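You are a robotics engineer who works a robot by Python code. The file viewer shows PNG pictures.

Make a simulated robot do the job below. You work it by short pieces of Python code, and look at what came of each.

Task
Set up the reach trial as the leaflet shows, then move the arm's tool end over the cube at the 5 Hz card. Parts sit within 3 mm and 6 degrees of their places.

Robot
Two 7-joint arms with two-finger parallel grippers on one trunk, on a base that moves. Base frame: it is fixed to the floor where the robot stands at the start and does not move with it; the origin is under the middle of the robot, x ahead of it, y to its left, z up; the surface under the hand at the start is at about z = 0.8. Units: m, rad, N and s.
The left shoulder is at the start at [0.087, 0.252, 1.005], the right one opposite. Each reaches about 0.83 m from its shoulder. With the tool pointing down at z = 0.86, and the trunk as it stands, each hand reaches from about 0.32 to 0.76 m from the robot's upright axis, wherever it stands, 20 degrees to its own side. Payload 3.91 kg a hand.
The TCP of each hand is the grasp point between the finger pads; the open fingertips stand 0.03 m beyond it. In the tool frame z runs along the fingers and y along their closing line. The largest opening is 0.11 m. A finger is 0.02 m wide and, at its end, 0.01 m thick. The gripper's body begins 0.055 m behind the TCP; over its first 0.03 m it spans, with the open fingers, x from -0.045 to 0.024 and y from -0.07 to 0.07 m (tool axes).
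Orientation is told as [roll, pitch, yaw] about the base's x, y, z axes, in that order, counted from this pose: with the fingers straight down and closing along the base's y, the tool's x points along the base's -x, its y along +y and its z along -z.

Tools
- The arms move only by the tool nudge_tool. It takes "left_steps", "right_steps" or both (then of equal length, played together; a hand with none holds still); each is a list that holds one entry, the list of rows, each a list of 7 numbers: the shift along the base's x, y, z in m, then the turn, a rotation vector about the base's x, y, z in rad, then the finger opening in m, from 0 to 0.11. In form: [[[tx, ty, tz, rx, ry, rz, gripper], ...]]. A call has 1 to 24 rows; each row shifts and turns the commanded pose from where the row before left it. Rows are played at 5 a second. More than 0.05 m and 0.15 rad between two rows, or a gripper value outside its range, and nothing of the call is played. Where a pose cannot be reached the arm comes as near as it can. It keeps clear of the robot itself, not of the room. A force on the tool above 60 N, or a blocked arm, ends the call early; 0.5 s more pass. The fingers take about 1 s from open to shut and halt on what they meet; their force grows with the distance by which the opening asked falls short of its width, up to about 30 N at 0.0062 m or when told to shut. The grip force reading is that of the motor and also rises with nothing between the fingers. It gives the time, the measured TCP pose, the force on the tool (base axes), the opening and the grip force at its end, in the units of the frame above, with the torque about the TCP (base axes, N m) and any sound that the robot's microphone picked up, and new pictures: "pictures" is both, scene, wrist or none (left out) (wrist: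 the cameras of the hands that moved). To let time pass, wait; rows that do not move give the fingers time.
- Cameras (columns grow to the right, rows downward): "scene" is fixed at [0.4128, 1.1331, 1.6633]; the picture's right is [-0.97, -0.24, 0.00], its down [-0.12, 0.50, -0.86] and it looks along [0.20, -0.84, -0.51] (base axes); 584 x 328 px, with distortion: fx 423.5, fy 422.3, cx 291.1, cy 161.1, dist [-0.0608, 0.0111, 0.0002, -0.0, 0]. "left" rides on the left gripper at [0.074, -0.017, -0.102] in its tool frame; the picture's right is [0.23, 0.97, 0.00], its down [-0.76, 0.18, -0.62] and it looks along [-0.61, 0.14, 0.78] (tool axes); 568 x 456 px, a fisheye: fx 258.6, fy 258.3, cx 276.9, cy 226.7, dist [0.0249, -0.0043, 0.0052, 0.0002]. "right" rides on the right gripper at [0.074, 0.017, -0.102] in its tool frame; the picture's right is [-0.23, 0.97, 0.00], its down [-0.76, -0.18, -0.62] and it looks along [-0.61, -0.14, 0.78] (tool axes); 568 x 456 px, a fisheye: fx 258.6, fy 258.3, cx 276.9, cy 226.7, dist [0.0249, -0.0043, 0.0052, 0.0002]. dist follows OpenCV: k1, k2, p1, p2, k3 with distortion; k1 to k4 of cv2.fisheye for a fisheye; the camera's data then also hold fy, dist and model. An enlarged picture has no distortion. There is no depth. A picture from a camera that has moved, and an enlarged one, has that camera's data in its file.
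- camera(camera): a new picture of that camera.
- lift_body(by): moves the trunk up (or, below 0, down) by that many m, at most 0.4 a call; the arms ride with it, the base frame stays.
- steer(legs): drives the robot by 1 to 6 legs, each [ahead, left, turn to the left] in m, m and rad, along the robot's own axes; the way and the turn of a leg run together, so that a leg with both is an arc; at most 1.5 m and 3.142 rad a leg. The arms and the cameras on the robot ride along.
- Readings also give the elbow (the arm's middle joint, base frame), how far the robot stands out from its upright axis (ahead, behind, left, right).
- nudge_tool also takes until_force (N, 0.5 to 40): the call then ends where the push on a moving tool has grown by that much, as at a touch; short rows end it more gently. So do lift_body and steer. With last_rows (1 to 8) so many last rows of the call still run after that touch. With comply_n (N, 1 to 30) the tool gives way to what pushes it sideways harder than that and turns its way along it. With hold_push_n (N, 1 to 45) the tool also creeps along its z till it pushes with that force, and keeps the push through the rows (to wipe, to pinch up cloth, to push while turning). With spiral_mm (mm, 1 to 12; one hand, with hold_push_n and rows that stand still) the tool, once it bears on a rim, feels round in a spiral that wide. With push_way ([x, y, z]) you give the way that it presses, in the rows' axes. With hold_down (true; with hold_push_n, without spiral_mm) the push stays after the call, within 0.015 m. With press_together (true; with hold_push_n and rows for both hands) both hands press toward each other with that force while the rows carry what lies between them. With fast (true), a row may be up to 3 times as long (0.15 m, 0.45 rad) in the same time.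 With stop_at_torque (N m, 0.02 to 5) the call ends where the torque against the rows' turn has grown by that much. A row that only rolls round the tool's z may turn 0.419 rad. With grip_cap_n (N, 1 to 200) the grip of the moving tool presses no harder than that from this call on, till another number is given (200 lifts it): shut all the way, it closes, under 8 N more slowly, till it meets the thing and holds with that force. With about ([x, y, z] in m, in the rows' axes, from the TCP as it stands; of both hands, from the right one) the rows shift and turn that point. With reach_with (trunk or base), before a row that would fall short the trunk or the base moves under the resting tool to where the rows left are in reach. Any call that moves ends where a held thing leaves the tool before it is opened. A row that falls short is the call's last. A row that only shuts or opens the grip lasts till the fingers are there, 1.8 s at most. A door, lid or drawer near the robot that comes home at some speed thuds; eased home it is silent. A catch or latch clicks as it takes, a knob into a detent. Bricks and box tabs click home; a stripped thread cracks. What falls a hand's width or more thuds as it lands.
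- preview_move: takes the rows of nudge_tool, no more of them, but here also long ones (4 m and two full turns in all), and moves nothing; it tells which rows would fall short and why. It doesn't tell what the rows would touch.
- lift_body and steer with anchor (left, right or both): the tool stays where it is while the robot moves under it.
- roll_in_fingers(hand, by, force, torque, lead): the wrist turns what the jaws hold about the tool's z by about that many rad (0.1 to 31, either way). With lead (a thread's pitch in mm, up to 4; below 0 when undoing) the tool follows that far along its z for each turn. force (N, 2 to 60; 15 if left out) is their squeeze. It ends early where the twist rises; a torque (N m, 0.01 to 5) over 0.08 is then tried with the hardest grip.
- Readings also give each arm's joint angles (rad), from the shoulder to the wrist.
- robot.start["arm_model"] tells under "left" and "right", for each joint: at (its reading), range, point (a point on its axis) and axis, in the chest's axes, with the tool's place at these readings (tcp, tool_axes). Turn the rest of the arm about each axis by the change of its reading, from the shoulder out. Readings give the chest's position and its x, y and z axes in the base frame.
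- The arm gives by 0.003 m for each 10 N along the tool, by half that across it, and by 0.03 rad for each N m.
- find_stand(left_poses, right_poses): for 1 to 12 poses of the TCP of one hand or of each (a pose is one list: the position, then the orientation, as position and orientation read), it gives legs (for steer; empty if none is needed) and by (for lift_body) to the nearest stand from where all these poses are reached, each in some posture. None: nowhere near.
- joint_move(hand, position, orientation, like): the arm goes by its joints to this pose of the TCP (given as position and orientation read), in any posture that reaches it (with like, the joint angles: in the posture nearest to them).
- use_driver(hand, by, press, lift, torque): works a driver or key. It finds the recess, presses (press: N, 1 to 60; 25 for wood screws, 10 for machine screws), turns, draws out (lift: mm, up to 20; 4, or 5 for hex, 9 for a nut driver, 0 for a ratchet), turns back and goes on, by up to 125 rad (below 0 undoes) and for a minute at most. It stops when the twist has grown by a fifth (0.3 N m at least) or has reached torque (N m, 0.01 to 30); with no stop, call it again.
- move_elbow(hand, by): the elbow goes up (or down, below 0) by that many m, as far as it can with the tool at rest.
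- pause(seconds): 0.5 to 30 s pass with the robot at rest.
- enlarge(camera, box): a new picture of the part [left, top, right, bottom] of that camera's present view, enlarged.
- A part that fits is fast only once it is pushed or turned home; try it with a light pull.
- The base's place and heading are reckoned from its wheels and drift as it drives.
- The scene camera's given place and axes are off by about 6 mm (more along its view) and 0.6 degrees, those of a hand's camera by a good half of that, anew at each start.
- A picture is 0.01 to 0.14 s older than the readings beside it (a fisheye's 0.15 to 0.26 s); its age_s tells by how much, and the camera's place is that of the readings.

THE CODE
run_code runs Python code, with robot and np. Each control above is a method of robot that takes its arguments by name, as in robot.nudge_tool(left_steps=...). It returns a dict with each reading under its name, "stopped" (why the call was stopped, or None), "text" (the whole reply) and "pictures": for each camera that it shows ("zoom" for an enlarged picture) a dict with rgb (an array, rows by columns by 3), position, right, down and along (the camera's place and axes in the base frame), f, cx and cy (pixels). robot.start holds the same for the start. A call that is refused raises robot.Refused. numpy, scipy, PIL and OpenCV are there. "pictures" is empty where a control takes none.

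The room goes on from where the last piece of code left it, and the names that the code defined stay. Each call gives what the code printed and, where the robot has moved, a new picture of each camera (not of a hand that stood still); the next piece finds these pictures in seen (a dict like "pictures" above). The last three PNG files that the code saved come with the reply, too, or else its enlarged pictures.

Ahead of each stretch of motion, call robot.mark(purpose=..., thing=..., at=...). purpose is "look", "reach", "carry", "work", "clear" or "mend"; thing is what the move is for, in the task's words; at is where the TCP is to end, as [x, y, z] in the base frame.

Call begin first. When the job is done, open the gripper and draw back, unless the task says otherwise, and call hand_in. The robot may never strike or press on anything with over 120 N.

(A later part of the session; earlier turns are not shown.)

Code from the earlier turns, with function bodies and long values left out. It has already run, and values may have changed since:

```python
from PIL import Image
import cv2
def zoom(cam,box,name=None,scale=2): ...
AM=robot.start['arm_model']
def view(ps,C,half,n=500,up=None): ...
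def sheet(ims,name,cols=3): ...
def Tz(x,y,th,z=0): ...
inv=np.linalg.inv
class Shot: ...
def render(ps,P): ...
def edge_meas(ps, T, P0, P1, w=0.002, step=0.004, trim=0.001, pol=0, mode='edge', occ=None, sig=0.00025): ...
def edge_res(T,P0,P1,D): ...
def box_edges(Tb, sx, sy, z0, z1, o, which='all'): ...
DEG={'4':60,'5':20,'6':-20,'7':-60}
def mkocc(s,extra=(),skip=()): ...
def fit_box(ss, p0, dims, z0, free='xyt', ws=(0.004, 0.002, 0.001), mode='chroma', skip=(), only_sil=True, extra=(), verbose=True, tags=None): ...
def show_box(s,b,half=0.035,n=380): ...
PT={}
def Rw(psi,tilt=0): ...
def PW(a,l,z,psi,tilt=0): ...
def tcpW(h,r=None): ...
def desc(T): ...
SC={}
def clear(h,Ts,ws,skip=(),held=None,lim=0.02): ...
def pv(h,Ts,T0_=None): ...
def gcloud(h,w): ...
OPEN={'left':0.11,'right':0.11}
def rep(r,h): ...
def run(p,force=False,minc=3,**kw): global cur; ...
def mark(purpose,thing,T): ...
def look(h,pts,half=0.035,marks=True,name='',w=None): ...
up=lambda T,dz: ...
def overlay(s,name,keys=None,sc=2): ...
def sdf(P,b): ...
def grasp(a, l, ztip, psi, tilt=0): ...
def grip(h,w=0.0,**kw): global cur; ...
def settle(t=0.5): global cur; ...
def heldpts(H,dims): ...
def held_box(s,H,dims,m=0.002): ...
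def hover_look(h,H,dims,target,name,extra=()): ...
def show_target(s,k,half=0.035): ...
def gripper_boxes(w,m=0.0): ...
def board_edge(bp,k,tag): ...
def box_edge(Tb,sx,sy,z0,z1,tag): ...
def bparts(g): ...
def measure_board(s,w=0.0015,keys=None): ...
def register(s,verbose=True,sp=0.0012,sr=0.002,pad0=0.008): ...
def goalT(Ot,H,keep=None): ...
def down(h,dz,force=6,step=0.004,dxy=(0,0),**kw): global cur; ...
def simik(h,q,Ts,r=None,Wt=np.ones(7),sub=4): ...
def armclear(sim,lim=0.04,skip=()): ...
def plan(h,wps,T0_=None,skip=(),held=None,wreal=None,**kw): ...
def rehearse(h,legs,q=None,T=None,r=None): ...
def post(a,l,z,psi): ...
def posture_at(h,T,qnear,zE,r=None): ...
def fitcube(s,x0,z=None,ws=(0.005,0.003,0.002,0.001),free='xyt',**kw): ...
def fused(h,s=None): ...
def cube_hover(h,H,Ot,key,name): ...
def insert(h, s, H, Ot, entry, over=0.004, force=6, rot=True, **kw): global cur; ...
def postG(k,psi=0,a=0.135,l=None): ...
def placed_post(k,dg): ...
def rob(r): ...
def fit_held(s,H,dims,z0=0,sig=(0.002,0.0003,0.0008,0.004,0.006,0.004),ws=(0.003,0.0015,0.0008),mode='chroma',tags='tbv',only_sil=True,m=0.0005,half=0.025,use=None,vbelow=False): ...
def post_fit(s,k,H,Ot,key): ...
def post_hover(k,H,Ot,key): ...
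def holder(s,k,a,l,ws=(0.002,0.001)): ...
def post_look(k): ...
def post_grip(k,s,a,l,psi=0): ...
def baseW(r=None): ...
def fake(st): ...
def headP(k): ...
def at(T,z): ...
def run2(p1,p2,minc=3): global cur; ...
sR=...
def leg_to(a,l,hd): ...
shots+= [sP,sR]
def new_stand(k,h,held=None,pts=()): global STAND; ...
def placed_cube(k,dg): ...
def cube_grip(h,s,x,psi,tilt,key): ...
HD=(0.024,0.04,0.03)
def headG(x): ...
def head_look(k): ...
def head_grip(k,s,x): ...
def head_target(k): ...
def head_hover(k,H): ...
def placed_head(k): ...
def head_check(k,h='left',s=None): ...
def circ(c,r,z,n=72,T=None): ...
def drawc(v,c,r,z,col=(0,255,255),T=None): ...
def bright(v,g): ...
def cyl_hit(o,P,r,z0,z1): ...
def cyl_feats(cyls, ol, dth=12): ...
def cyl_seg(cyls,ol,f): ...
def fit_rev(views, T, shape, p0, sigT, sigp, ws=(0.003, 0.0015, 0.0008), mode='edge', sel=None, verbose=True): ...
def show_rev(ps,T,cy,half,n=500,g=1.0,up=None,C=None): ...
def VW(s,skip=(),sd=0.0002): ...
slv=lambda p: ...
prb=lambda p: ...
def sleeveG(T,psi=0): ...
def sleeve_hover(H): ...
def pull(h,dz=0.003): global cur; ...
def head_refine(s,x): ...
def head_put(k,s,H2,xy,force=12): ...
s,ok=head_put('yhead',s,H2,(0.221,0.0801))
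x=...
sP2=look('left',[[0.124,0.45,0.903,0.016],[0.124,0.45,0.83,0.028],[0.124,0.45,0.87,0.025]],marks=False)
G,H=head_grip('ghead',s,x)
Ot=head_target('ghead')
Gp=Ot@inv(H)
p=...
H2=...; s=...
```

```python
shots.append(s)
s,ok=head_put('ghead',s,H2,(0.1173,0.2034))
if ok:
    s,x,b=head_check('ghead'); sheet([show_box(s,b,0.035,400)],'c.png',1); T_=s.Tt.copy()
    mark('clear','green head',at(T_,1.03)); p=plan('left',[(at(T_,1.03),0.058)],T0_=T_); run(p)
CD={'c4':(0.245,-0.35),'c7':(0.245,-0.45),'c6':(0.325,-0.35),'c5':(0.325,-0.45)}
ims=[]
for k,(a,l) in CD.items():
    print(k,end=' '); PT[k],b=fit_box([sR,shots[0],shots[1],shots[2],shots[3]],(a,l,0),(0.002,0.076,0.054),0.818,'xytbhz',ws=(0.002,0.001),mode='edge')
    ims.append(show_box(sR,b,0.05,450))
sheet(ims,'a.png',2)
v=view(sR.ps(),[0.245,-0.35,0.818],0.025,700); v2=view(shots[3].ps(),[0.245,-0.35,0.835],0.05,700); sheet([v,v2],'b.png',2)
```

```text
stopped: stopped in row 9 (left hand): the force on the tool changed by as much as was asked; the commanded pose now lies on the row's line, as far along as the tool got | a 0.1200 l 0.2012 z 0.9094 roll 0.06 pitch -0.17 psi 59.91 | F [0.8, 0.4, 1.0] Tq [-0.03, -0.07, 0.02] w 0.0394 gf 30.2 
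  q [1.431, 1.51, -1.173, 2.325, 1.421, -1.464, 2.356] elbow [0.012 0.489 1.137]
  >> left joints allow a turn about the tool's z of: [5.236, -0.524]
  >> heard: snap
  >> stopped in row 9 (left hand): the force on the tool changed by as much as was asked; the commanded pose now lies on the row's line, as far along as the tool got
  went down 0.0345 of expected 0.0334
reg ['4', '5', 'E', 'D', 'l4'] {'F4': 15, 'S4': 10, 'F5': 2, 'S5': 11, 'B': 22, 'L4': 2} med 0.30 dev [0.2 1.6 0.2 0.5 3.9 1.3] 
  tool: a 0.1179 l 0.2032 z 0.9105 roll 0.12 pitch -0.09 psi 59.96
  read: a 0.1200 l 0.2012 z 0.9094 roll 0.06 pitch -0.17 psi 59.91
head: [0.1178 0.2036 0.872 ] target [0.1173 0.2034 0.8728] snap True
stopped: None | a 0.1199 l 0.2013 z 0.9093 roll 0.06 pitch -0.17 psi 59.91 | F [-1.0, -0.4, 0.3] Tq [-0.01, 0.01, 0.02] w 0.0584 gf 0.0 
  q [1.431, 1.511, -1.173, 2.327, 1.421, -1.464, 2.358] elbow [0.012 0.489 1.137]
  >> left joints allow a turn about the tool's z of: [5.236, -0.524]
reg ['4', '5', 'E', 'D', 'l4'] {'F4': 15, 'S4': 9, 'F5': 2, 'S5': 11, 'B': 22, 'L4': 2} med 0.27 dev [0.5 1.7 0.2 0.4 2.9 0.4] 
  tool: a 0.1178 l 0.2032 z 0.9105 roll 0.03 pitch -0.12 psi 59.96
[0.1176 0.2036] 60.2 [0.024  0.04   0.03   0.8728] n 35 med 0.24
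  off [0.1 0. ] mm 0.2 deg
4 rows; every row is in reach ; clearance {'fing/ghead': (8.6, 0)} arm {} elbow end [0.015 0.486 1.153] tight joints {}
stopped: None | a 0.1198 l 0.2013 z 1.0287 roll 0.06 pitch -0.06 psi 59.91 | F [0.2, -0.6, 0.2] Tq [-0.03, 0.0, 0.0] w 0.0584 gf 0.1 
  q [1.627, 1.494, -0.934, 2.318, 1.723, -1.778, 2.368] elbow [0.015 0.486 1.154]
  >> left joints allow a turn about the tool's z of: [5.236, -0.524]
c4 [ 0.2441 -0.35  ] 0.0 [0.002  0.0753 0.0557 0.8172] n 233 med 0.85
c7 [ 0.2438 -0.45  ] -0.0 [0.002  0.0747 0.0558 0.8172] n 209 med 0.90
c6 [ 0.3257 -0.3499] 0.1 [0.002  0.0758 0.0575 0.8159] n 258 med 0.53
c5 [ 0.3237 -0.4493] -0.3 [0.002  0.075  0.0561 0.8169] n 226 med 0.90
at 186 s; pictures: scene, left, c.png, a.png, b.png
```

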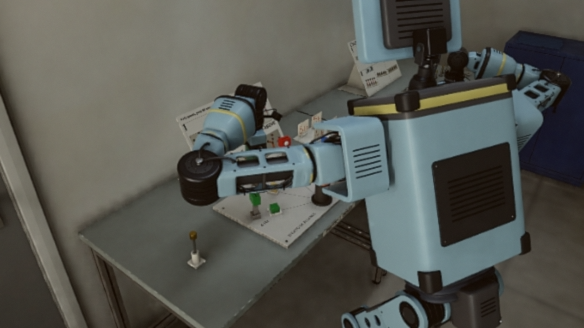

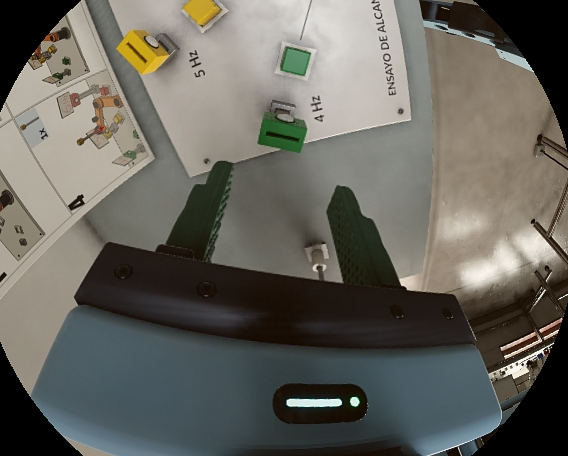

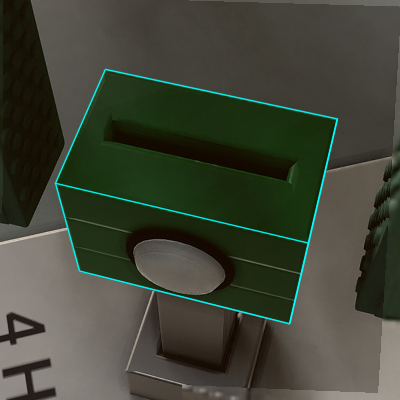

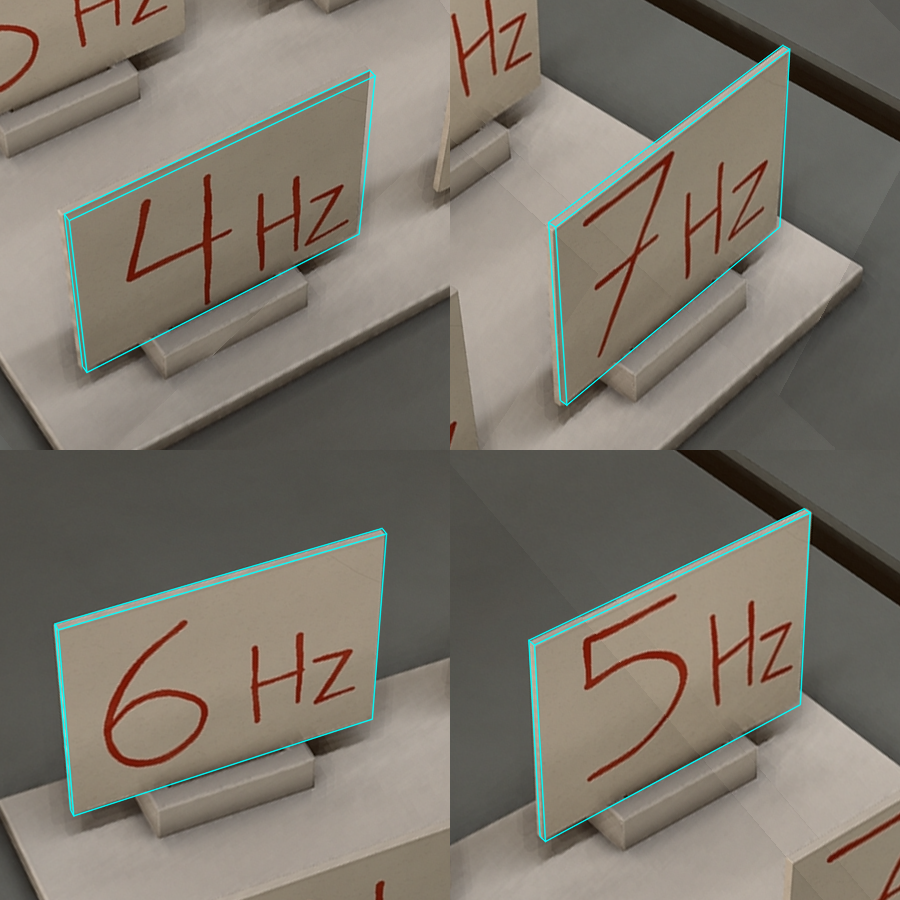

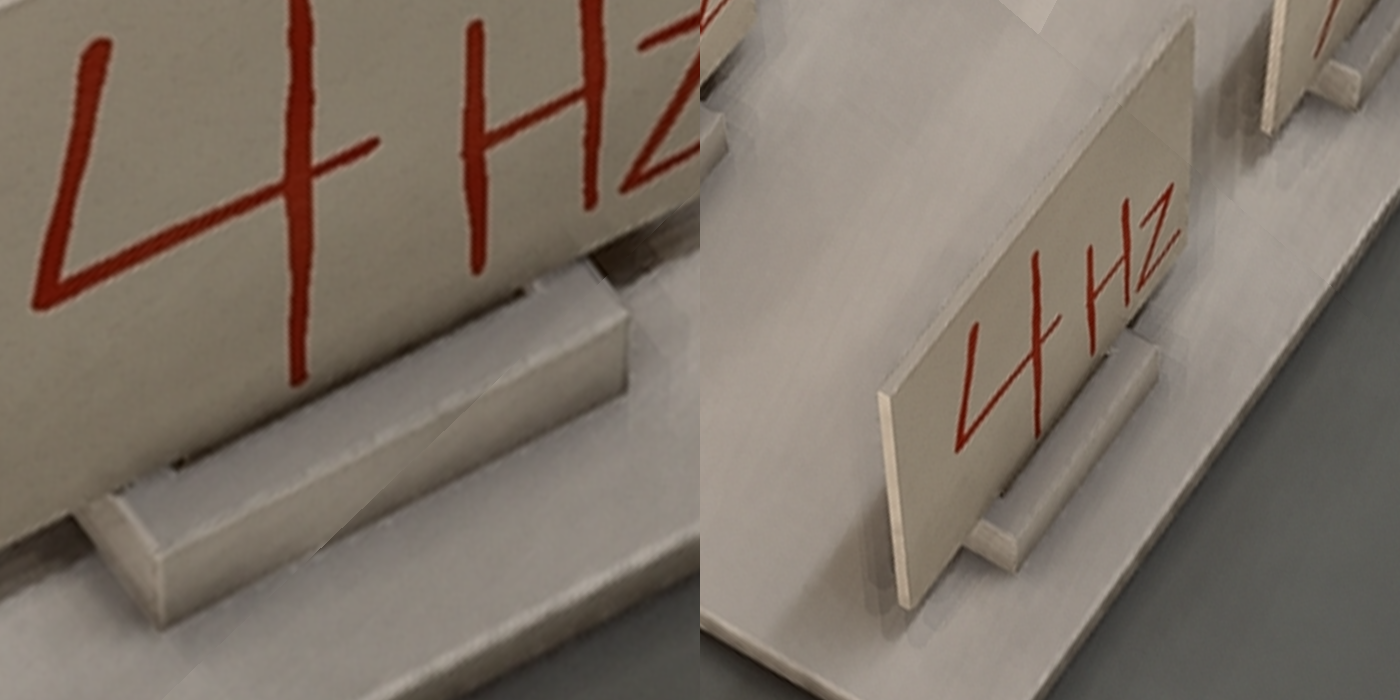

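```python
import inspect
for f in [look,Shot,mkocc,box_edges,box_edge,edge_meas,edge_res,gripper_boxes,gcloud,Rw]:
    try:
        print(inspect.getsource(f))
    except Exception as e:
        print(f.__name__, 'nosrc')
for k,(T,lo,hi) in SC.items(): print(k,np.round(T[:3,3],3),round(np.degrees(np.arctan2(T[1,0],T[0,0])),1),np.round(lo,3),np.round(hi,3))
p=robot.camera(camera='scene')['pictures']['scene']
Image.fromarray(p['rgb']).resize((1168,656),Image.LANCZOS).save('scene.png')
```

```text
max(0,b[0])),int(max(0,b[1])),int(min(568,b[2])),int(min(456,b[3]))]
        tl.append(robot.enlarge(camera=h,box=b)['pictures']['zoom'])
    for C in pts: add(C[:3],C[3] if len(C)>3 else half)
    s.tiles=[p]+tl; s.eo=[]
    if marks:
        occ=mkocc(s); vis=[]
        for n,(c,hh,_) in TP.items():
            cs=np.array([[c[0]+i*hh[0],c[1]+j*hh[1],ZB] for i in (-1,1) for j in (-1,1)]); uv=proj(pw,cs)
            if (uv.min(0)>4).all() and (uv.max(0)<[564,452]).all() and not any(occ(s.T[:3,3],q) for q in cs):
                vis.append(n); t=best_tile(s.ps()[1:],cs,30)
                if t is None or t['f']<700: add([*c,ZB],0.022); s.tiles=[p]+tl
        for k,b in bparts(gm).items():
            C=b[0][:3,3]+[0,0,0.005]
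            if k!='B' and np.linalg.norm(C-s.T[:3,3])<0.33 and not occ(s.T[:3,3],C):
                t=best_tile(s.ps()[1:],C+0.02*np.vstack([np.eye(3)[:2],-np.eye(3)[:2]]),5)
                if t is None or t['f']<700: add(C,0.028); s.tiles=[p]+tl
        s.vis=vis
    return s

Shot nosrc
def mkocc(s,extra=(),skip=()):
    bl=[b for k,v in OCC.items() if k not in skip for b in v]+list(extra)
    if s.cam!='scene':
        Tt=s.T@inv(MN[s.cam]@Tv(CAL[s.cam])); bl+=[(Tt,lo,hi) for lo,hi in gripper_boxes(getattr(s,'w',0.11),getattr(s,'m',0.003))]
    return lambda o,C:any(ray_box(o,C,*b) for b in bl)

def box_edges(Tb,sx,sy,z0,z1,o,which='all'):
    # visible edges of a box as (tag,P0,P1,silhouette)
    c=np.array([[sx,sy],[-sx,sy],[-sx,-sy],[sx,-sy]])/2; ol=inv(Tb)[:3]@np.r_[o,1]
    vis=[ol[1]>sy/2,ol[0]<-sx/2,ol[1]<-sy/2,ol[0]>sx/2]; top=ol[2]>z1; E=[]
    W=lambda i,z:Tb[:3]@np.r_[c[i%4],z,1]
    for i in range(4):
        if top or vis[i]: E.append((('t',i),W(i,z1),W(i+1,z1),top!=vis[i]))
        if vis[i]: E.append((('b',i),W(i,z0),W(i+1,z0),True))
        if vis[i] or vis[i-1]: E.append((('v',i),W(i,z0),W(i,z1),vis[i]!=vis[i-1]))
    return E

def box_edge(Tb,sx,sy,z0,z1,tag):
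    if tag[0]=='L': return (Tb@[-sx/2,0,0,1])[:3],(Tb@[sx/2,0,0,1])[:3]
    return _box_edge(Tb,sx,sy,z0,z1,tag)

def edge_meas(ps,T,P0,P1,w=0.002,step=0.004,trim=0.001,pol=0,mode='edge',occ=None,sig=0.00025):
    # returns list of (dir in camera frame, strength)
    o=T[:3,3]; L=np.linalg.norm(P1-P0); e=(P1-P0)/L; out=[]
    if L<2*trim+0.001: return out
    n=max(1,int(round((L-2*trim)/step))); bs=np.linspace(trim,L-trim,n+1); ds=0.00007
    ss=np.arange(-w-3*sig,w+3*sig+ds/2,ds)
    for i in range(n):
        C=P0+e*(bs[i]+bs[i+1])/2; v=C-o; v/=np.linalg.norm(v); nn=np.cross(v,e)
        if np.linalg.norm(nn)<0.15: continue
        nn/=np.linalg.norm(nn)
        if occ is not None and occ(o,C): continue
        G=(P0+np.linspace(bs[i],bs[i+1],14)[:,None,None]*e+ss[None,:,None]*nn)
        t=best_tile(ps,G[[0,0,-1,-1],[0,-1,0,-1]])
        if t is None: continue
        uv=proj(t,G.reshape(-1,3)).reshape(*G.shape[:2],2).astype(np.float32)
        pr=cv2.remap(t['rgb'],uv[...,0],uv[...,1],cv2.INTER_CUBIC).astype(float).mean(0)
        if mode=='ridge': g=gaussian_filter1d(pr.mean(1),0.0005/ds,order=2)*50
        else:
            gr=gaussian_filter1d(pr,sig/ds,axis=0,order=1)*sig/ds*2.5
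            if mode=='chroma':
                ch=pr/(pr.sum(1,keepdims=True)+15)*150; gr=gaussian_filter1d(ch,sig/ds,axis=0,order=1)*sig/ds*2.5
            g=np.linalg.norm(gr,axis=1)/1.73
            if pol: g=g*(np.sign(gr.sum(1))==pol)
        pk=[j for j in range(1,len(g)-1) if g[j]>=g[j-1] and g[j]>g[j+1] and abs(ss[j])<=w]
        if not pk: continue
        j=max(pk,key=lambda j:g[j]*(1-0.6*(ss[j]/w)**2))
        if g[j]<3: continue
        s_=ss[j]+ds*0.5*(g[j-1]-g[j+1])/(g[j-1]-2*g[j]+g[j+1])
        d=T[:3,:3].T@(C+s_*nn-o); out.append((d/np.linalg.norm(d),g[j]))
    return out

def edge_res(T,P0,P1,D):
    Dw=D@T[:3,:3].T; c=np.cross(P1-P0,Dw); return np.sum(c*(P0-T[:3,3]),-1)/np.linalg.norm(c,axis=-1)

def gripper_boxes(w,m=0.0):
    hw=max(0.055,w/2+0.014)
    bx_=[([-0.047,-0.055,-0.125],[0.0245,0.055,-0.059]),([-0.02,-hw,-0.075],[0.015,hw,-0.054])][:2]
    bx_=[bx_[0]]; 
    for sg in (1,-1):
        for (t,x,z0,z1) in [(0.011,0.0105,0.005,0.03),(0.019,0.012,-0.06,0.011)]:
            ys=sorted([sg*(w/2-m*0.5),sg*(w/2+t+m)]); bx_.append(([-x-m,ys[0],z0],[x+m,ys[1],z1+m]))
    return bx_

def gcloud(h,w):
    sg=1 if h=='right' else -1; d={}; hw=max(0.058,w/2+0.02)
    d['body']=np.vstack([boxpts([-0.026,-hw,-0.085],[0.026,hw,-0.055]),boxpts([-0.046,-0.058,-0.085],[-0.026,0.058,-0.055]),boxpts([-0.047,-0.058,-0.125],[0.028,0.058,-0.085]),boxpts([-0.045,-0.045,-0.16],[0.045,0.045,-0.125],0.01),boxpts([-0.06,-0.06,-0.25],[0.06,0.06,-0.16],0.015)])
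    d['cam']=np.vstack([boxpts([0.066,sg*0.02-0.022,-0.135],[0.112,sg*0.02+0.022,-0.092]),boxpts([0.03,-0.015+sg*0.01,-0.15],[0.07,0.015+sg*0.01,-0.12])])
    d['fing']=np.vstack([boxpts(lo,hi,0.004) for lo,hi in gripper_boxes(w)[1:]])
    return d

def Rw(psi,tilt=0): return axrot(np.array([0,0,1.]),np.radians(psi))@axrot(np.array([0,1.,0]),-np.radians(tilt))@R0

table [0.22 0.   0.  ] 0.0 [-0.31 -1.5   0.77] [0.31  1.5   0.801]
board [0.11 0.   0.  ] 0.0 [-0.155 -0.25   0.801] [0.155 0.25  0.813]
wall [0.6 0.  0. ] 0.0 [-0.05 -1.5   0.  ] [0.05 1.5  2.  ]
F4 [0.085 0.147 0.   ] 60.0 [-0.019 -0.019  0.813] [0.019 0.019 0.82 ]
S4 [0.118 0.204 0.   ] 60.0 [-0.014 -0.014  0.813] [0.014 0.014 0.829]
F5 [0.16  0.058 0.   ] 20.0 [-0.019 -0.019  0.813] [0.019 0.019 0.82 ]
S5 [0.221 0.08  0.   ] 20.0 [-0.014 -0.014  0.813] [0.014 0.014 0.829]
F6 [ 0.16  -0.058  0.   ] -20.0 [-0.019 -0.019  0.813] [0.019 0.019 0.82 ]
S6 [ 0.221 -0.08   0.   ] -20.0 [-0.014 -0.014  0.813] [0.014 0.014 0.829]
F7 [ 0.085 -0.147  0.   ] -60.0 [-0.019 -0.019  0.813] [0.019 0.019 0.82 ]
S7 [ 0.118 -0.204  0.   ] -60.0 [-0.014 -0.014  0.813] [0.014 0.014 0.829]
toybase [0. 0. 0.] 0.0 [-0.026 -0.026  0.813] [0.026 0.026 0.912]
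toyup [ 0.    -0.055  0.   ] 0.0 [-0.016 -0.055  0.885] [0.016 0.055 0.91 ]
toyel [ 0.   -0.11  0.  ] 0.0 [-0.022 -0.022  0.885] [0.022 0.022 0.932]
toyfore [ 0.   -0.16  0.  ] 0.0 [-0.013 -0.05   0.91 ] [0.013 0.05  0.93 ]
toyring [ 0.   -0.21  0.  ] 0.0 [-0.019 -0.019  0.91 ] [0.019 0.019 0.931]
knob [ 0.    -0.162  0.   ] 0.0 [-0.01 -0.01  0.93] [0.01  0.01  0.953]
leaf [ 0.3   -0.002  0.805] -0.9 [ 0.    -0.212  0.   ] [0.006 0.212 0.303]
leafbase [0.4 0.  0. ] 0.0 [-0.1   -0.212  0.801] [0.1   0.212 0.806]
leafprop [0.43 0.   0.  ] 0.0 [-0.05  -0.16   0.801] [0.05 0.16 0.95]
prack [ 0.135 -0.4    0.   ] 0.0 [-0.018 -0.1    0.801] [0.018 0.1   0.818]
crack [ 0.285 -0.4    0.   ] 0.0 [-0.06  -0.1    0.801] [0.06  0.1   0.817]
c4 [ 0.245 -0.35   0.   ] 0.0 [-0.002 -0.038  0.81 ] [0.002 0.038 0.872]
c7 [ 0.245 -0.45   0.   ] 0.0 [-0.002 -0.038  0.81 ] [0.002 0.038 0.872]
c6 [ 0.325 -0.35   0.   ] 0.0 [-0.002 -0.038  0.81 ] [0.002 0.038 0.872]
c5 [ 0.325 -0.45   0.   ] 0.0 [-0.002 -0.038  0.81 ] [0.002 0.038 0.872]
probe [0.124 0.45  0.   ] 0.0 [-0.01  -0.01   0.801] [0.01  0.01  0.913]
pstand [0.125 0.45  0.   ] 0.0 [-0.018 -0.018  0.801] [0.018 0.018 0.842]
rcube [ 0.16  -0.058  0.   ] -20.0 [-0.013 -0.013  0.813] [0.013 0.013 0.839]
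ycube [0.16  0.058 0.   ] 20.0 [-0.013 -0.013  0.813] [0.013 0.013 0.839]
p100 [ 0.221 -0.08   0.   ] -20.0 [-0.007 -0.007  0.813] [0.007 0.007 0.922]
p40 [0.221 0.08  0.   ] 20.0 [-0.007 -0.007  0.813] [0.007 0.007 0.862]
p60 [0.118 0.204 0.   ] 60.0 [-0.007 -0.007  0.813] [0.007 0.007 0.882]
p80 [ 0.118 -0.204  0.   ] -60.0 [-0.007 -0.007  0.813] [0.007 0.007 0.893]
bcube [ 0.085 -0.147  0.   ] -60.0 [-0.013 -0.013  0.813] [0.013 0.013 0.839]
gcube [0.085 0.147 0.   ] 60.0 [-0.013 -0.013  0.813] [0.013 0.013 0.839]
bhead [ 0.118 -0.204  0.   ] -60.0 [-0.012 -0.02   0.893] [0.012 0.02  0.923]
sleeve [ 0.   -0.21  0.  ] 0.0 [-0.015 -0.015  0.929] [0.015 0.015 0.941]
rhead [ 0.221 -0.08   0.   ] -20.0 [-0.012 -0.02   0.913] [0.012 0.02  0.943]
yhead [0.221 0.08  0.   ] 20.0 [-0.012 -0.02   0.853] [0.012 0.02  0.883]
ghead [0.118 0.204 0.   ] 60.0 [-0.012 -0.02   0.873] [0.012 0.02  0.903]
at 186 s; pictures: scene.png
```

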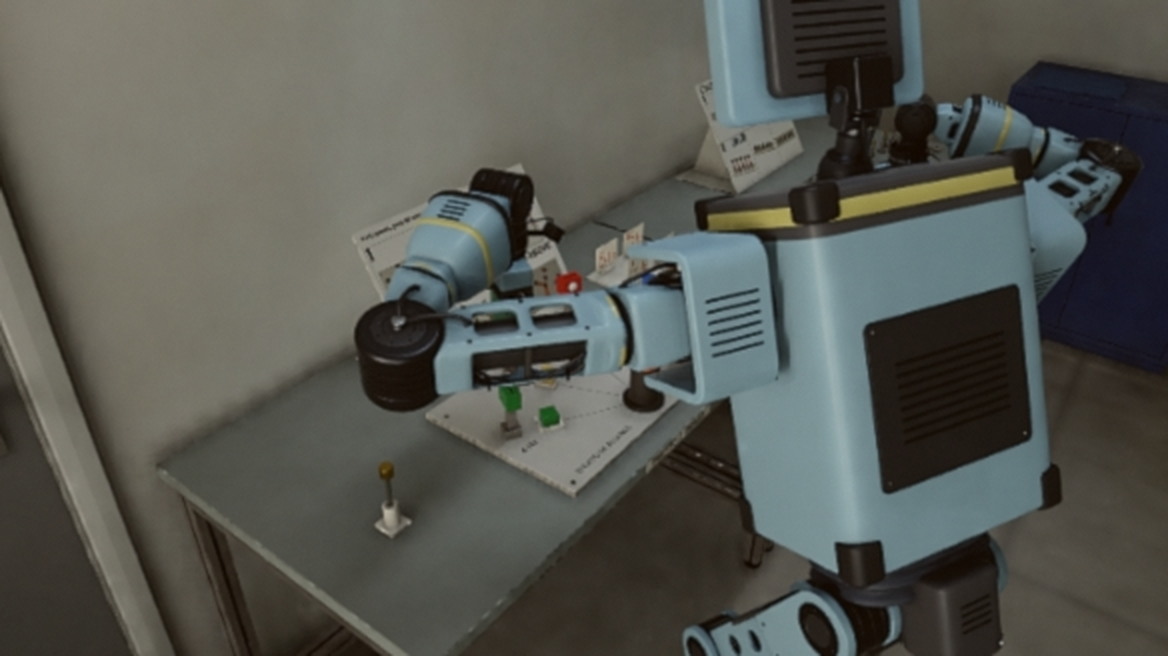

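```python
a=zoom('scene',[330,30,420,105]); b=zoom('scene',[275,95,345,150])
print(a['rgb'].shape,b['rgb'].shape)
Image.fromarray(a['rgb']).save('a.png'); Image.fromarray(b['rgb']).save('b.png')
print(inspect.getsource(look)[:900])
```

```text
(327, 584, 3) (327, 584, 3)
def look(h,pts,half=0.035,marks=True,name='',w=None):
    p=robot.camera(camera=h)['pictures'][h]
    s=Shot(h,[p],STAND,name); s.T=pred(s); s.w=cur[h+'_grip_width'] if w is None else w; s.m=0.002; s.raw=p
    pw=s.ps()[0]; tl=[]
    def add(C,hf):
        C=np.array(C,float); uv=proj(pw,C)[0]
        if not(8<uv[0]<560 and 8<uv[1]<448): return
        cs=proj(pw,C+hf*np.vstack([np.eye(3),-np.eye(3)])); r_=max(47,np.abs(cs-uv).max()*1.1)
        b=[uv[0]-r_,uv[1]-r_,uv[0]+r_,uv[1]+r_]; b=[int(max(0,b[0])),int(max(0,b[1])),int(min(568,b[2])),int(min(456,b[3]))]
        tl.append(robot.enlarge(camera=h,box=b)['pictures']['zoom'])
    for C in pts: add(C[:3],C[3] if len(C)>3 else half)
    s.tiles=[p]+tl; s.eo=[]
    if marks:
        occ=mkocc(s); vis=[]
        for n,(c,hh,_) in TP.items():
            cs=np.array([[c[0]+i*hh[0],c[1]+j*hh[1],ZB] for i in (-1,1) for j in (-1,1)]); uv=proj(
at 186 s; pictures: a.png, b.png
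```

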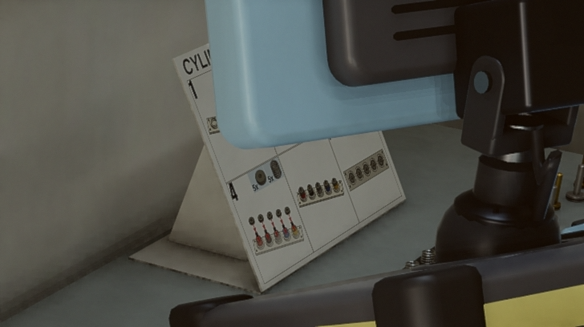

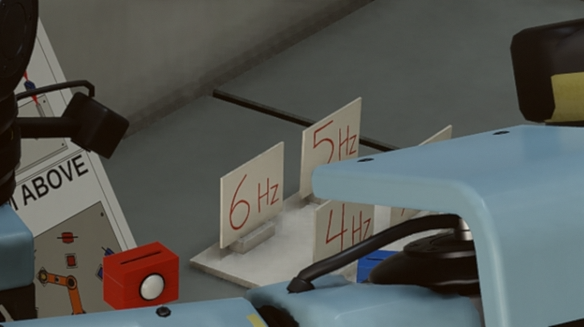

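```python
B0=baseW(); leg=leg_to(-0.368,0.008,23); print(leg)
# sweep check of both hands through the turn
def arc(leg,u):
    th=leg[2]*u; V=np.array([[np.sin(th)/th,-(1-np.cos(th))/th],[(1-np.cos(th))/th,np.sin(th)/th]]); p=V@np.array(leg[:2])*u; return Tz(p[0],p[1],th)
for h in ('left','right'):
    Ts=[B0@arc(leg,u)@inv(B0)@tcpW(h) for u in np.linspace(0.01,1,40)]
    print(h,clear(h,Ts,OPEN[h],lim=0.06),desc(Ts[-1]))
    if h=='right': Tend=Ts[-1]
mark('reach','5 Hz card',Tend)
cur=robot.steer(legs=[leg]); print(cur['stopped']); settle(0.7)
s3=new_stand(3,'right')
rep(cur,'right'); rep(cur,'left')
overlay(s3,'ov.png')
```

```text
[-0.010940637132505841, -0.01823874642904232, 0.8978396931341657]
left {} a -0.2088 l 0.4903 z 1.0287 roll 0.06 pitch -0.06 psi 111.35
right {} a 0.1220 l -0.2011 z 1.0389 roll 0.06 pitch 0.23 psi 30.28
None
['5', 'E', 'l4', 'l5', 'l6', 'l7']
reg ['5', 'E', 'l4', 'l5', 'l6', 'l7'] {'F4': 3, 'S4': 13, 'F5': 2, 'S5': 12, 'F6': 4, 'F7': 6, 'S7': 5, 'B': 35, 'L4': 7, 'L5': 8, 'L6': 8, 'L7': 8} med 0.34 dev [-3.  -6.1 -2.4 -1.8 -7.9 11.4] 
  tool: a 0.1177 l -0.2021 z 1.0388 roll 0.26 pitch 0.13 psi 29.90
ST [0.0012 0.0007 0.0028]
reg ['5', 'E', 'l4', 'l5', 'l6', 'l7'] {'F4': 3, 'S4': 13, 'F5': 2, 'S5': 12, 'F6': 4, 'F7': 6, 'S7': 5, 'B': 35, 'L4': 7, 'L5': 8, 'L6': 8, 'L7': 8} med 0.36 dev [ 0.  -1.1  1.5 -1.6  0.6  0.5] 
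  tool: a 0.1178 l -0.2021 z 1.0388 roll 0.26 pitch 0.14 psi 29.90
ST [0.0012 0.0007 0.0028]
base [-0.3707  0.0056  0.    ] 22.84217196460236
stopped: None | a 0.1179 l -0.2017 z 1.0386 roll 0.17 pitch 0.23 psi 29.89 | F [-0.2, 0.8, -0.6] Tq [0.01, -0.02, 0.0] w 0.0342 gf 0.1 
  q [2.354, 1.428, -1.686, 2.199, 1.747, -1.726, 0.658] elbow [-0.023 -0.471  1.174]
stopped: None | a -0.2082 l 0.4923 z 1.0288 roll 0.06 pitch -0.17 psi 111.08 | F [-0.1, -1.1, -0.4] Tq [-0.04, 0.0, 0.0] w 0.0584 gf 0.0 
  q [1.627, 1.494, -0.935, 2.316, 1.723, -1.778, 2.368] elbow [-0.494  0.591  1.151]
at 190 s; pictures: scene, right, left, ov.png
```

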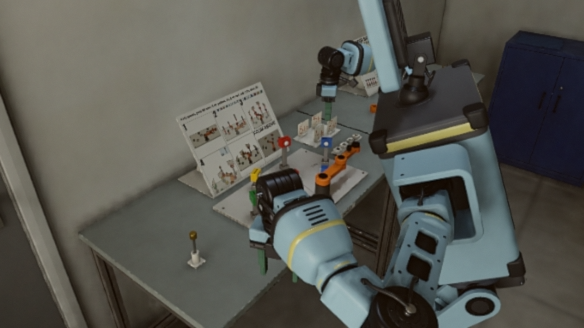

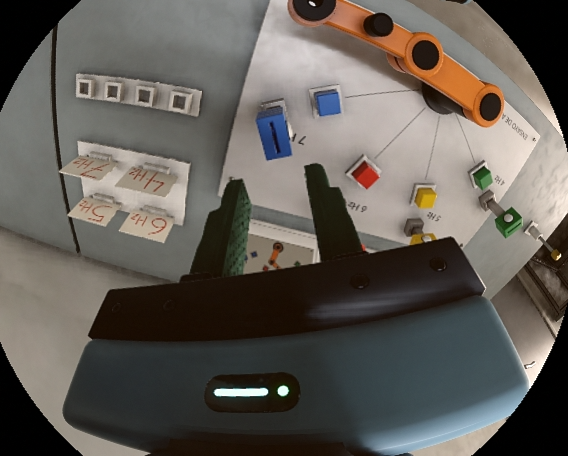

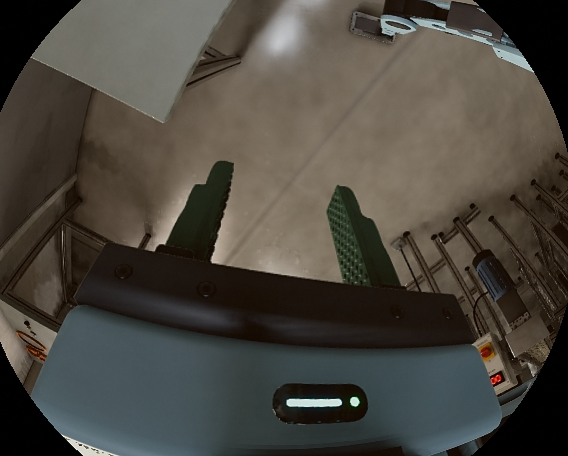

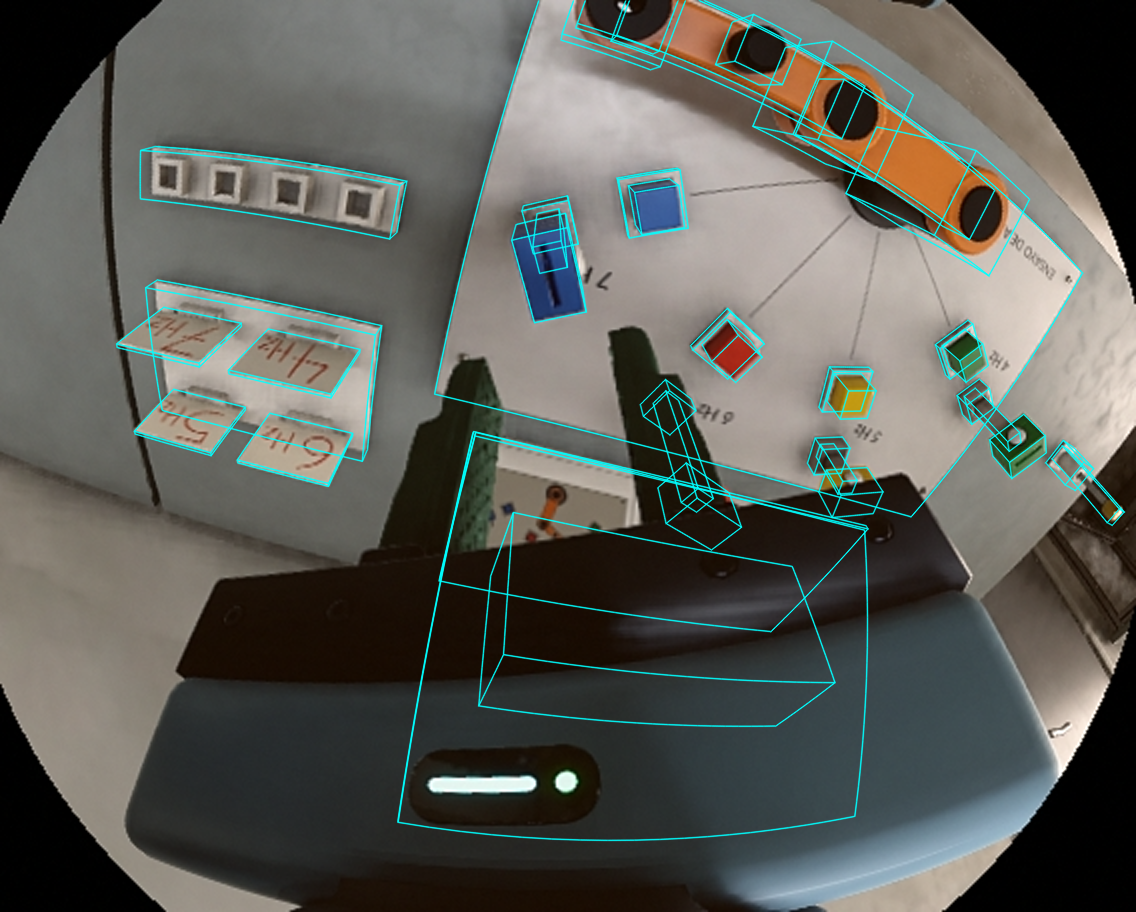

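```python
sC=look('right',[[*CD[k],0.84,0.042] for k in CD]+[[*CD[k],0.82,0.02] for k in CD]+[[0.118,-0.2036,0.9228,0.018]],name='cards'); register(sC)
vs=[]
for k in CD:
    v=view(sC.ps(),[*CD[k],0.84],0.048,600,up=[0,0,1.]); vs.append(v)
sheet(vs,'a.png',2)
v=view(sC.ps(),[0.118,-0.2036,0.9228],0.025,700); Image.fromarray(bright(v,1.5)['rgb']).save('b.png')
# rectified front view of the cards
def rect(s,O,u,vv,su,sv,n=8000):
    gu,gv=np.meshgrid(np.arange(-su/2,su/2,1/n),np.arange(sv/2,-sv/2,-1/n)); P=np.array(O)+gu[...,None]*np.array(u)+gv[...,None]*np.array(vv); return render(s.ps(),P)
ims=[rect(sC,[CD[k][0]-0.001,CD[k][1],0.84],[0,-1,0],[0,0,1],0.09,0.08,7000) for k in CD]
sheet(ims,'c.png',2)
```

```text
reg ['5', 'E', 'l4', 'l5', 'l6', 'l7'] {'F4': 3, 'S4': 12, 'F5': 2, 'S5': 12, 'F6': 4, 'F7': 6, 'S7': 6, 'B': 35, 'L4': 7, 'L5': 8, 'L6': 8, 'L7': 8} med 0.36 dev [ 0.2 -1.1  1.2 -1.8 -0.1  0.3] 
  tool: a 0.1176 l -0.2021 z 1.0391 roll 0.22 pitch 0.14 psi 29.88
at 190 s; pictures: a.png, b.png, c.png
```

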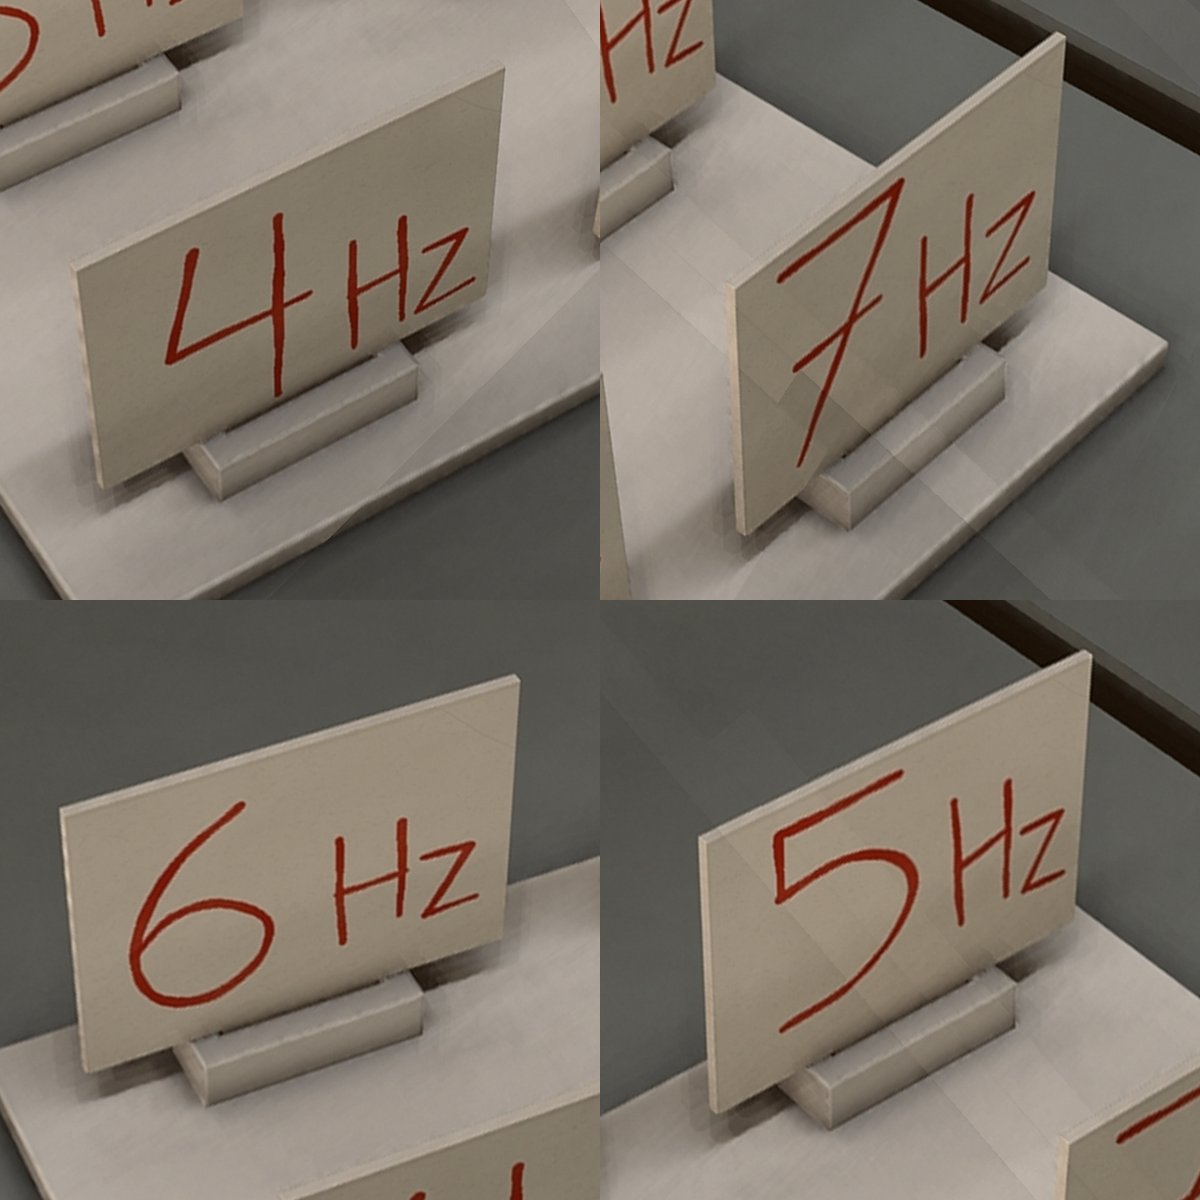

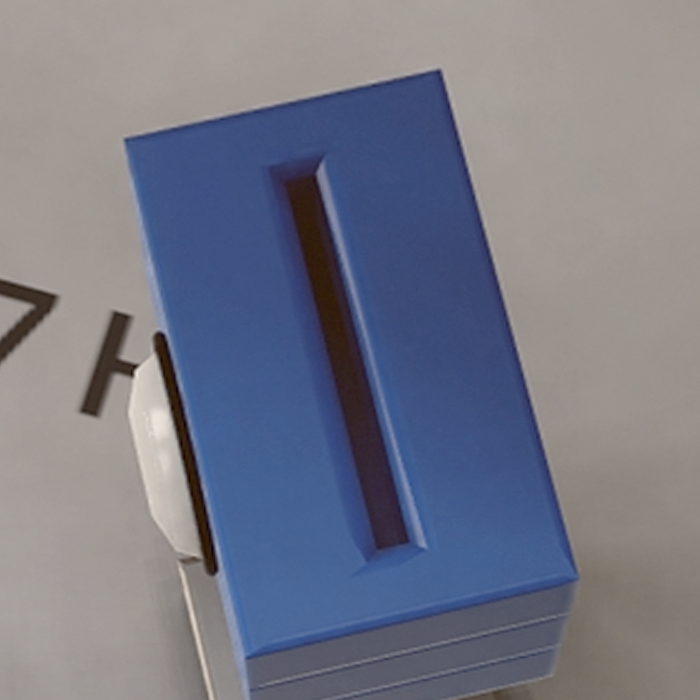

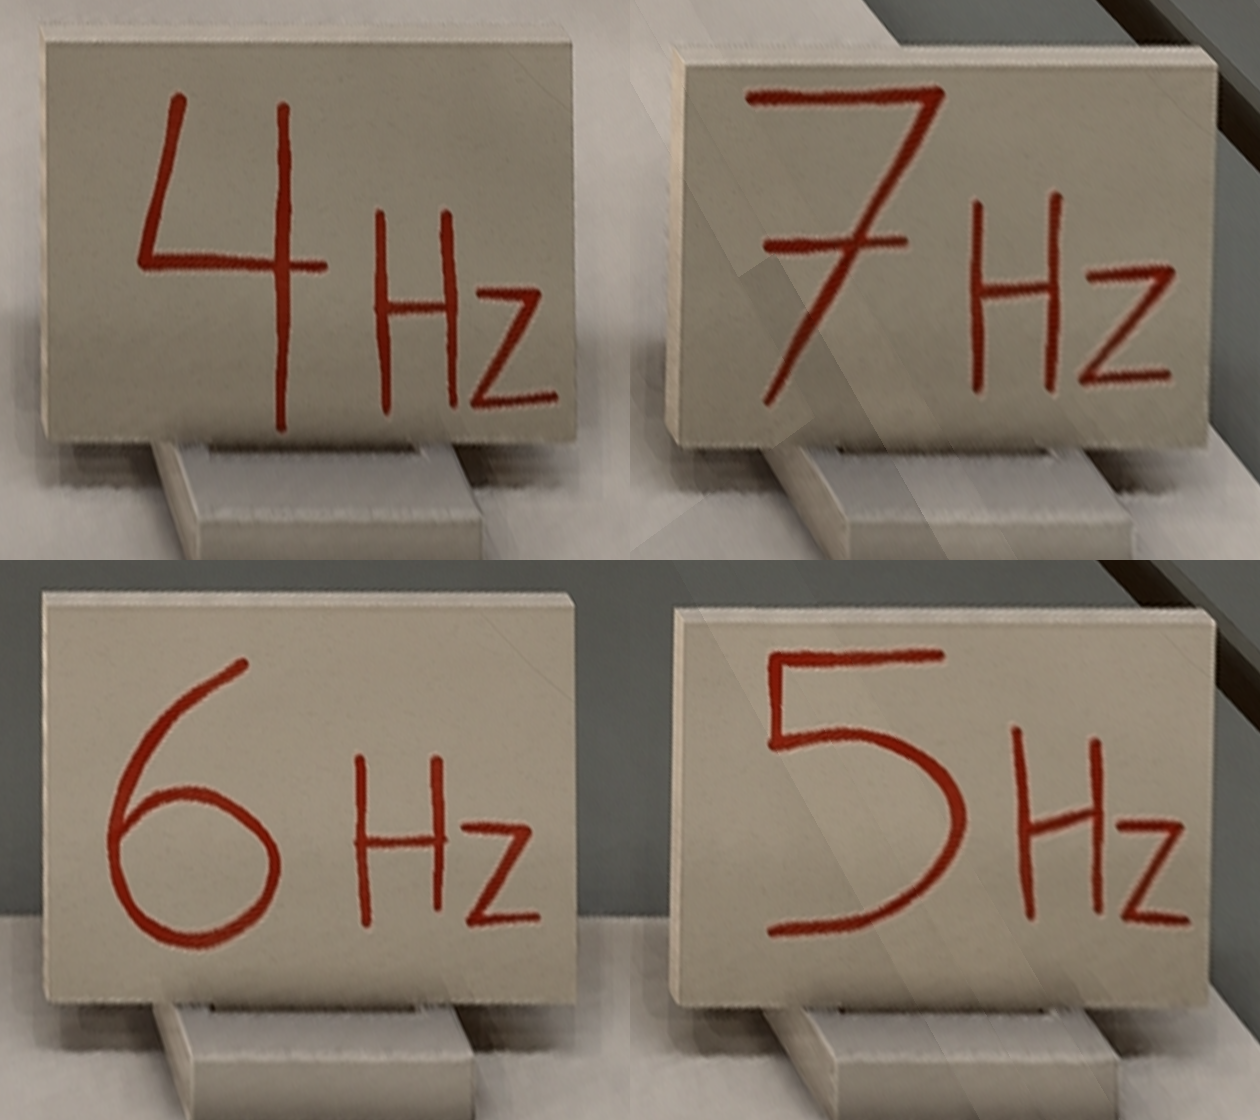

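```python
Ot=head_target('bhead')
s_,x_,b_=head_check('bhead','right',sC)
Tb=Tz(x_[0],x_[1],x_[2],0.9228)
ims=[]
for dz in (0,-0.0015):
    im=rect(sC,Tb[:3,3]+[0,0,dz],Tb[:3,1],Tb[:3,0],0.046,0.03,25000); im=np.clip(255*(im/255.)**(1/1.8),0,255).astype(np.uint8); im=np.ascontiguousarray(im)
    for i in range(-22,23):
        cv2.line(im,(int((i*0.001+0.023)*25000),0),(int((i*0.001+0.023)*25000),20 if i%5 else 50),(255,255,0),1)
    for i in range(-14,15):
        cv2.line(im,(0,int((0.015-i*0.001)*25000)),(20 if i%5 else 50,int((0.015-i*0.001)*25000)),(255,255,0),1)
    ims.append(im)
sheet(ims,'a.png',1); print((inv(Tb)@np.r_[sC.T[:3,3],1]))
```

```text
[ 0.1177 -0.2035] -61.0 [0.024  0.04   0.03   0.8928] n 35 med 0.50
  off [0.2 0. ] mm -1.0 deg
[-0.0161 -0.0724  0.218   1.    ]
at 190 s; pictures: a.png
```

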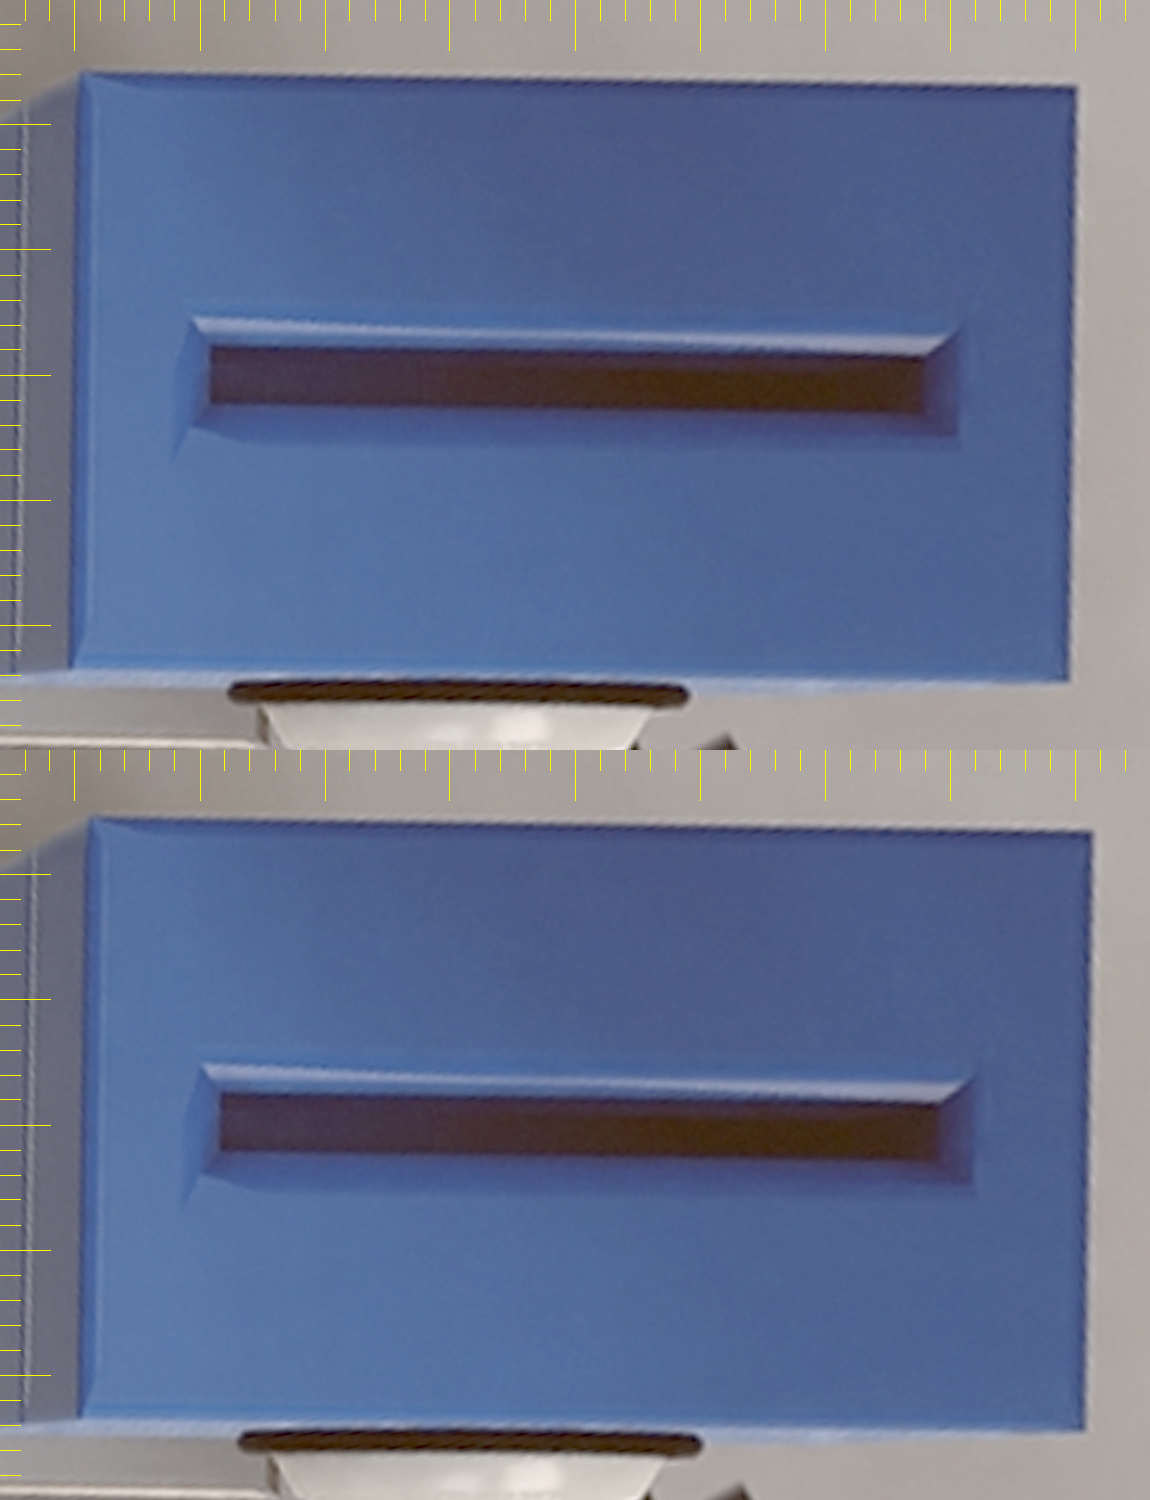

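```python
CW,CH,CT,TAB=0.0755,0.056,0.002,0.010   # card width, height, thickness, tab depth
ZC=0.8168  # card's shoulder height in the rack
HK={'4':'ghead','5':'yhead','6':'rhead','7':'bhead'}
def card_target(n): 
    Ot=head_target(HK[n]); return up(Ot,0.030)
def pickT(n): return PW(*CD['c'+n],ZC+CH,90)
def placeT(n):
    O=card_target(n); return PW(O[0,3],O[1,3],O[2,3]+CH,DEG[n]+90)
legs=[]
for n in '4567':
    legs.append(('pick'+n,[at(pickT(n),0.97),pickT(n)]))
    legs.append(('place'+n,[at(pickT(n),0.97),at(placeT(n),1.03),placeT(n),up(placeT(n),0.05)]))
rehearse('right',legs); print(AM['right']['range'])
for n in '4567': print(n,pv('right',[at(pickT(n),0.97),pickT(n),at(pickT(n),0.97),at(placeT(n),1.03),placeT(n)]))
```

```text
pick4 q [ 2.07  1.44 -1.91  1.57  1.58 -1.29 -1.05] E [-0.026 -0.472  1.148] {} {}
place4 q [ 2.18  0.2  -1.67  1.41  1.74 -1.53 -1.01] E [ 0.098 -0.104  1.206] {} {}
pick5 q [ 1.95  1.23 -1.85  0.87  1.77 -1.31 -1.55] E [ 0.027 -0.425  1.137] {} {}
place5 q [ 2.17  0.51 -1.74  1.44  1.72 -1.5  -0.61] E [ 0.113 -0.208  1.196] {} {}
pick6 q [ 2.    1.2  -1.86  1.14  1.7  -1.29 -1.24] E [ 0.035 -0.417  1.143] {} {}
place6 q [ 2.32  0.95 -1.74  1.72  1.76 -1.63 -0.06] E [ 0.073 -0.35   1.215] {} {}
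pick7 q [ 2.12  1.53 -1.97  1.36  1.64 -1.29 -1.34] E [-0.05  -0.487  1.147] {} {}
place7 q [ 2.37  1.44 -1.73  2.21  1.72 -1.7   0.65] E [-0.028 -0.472  1.175] {} {}
[[-1.15192, 2.96706], [-0.40143, 2.56563], [-2.56563, 2.56563], [0.03491, 2.51327], [-2.86234, 2.86234], [-2.00713, 2.00713], [-3.00197, 3.00197]]
4 every row is in reach
5 every row is in reach
6 every row is in reach
7 every row is in reach
at 190 s; pictures: scene
```

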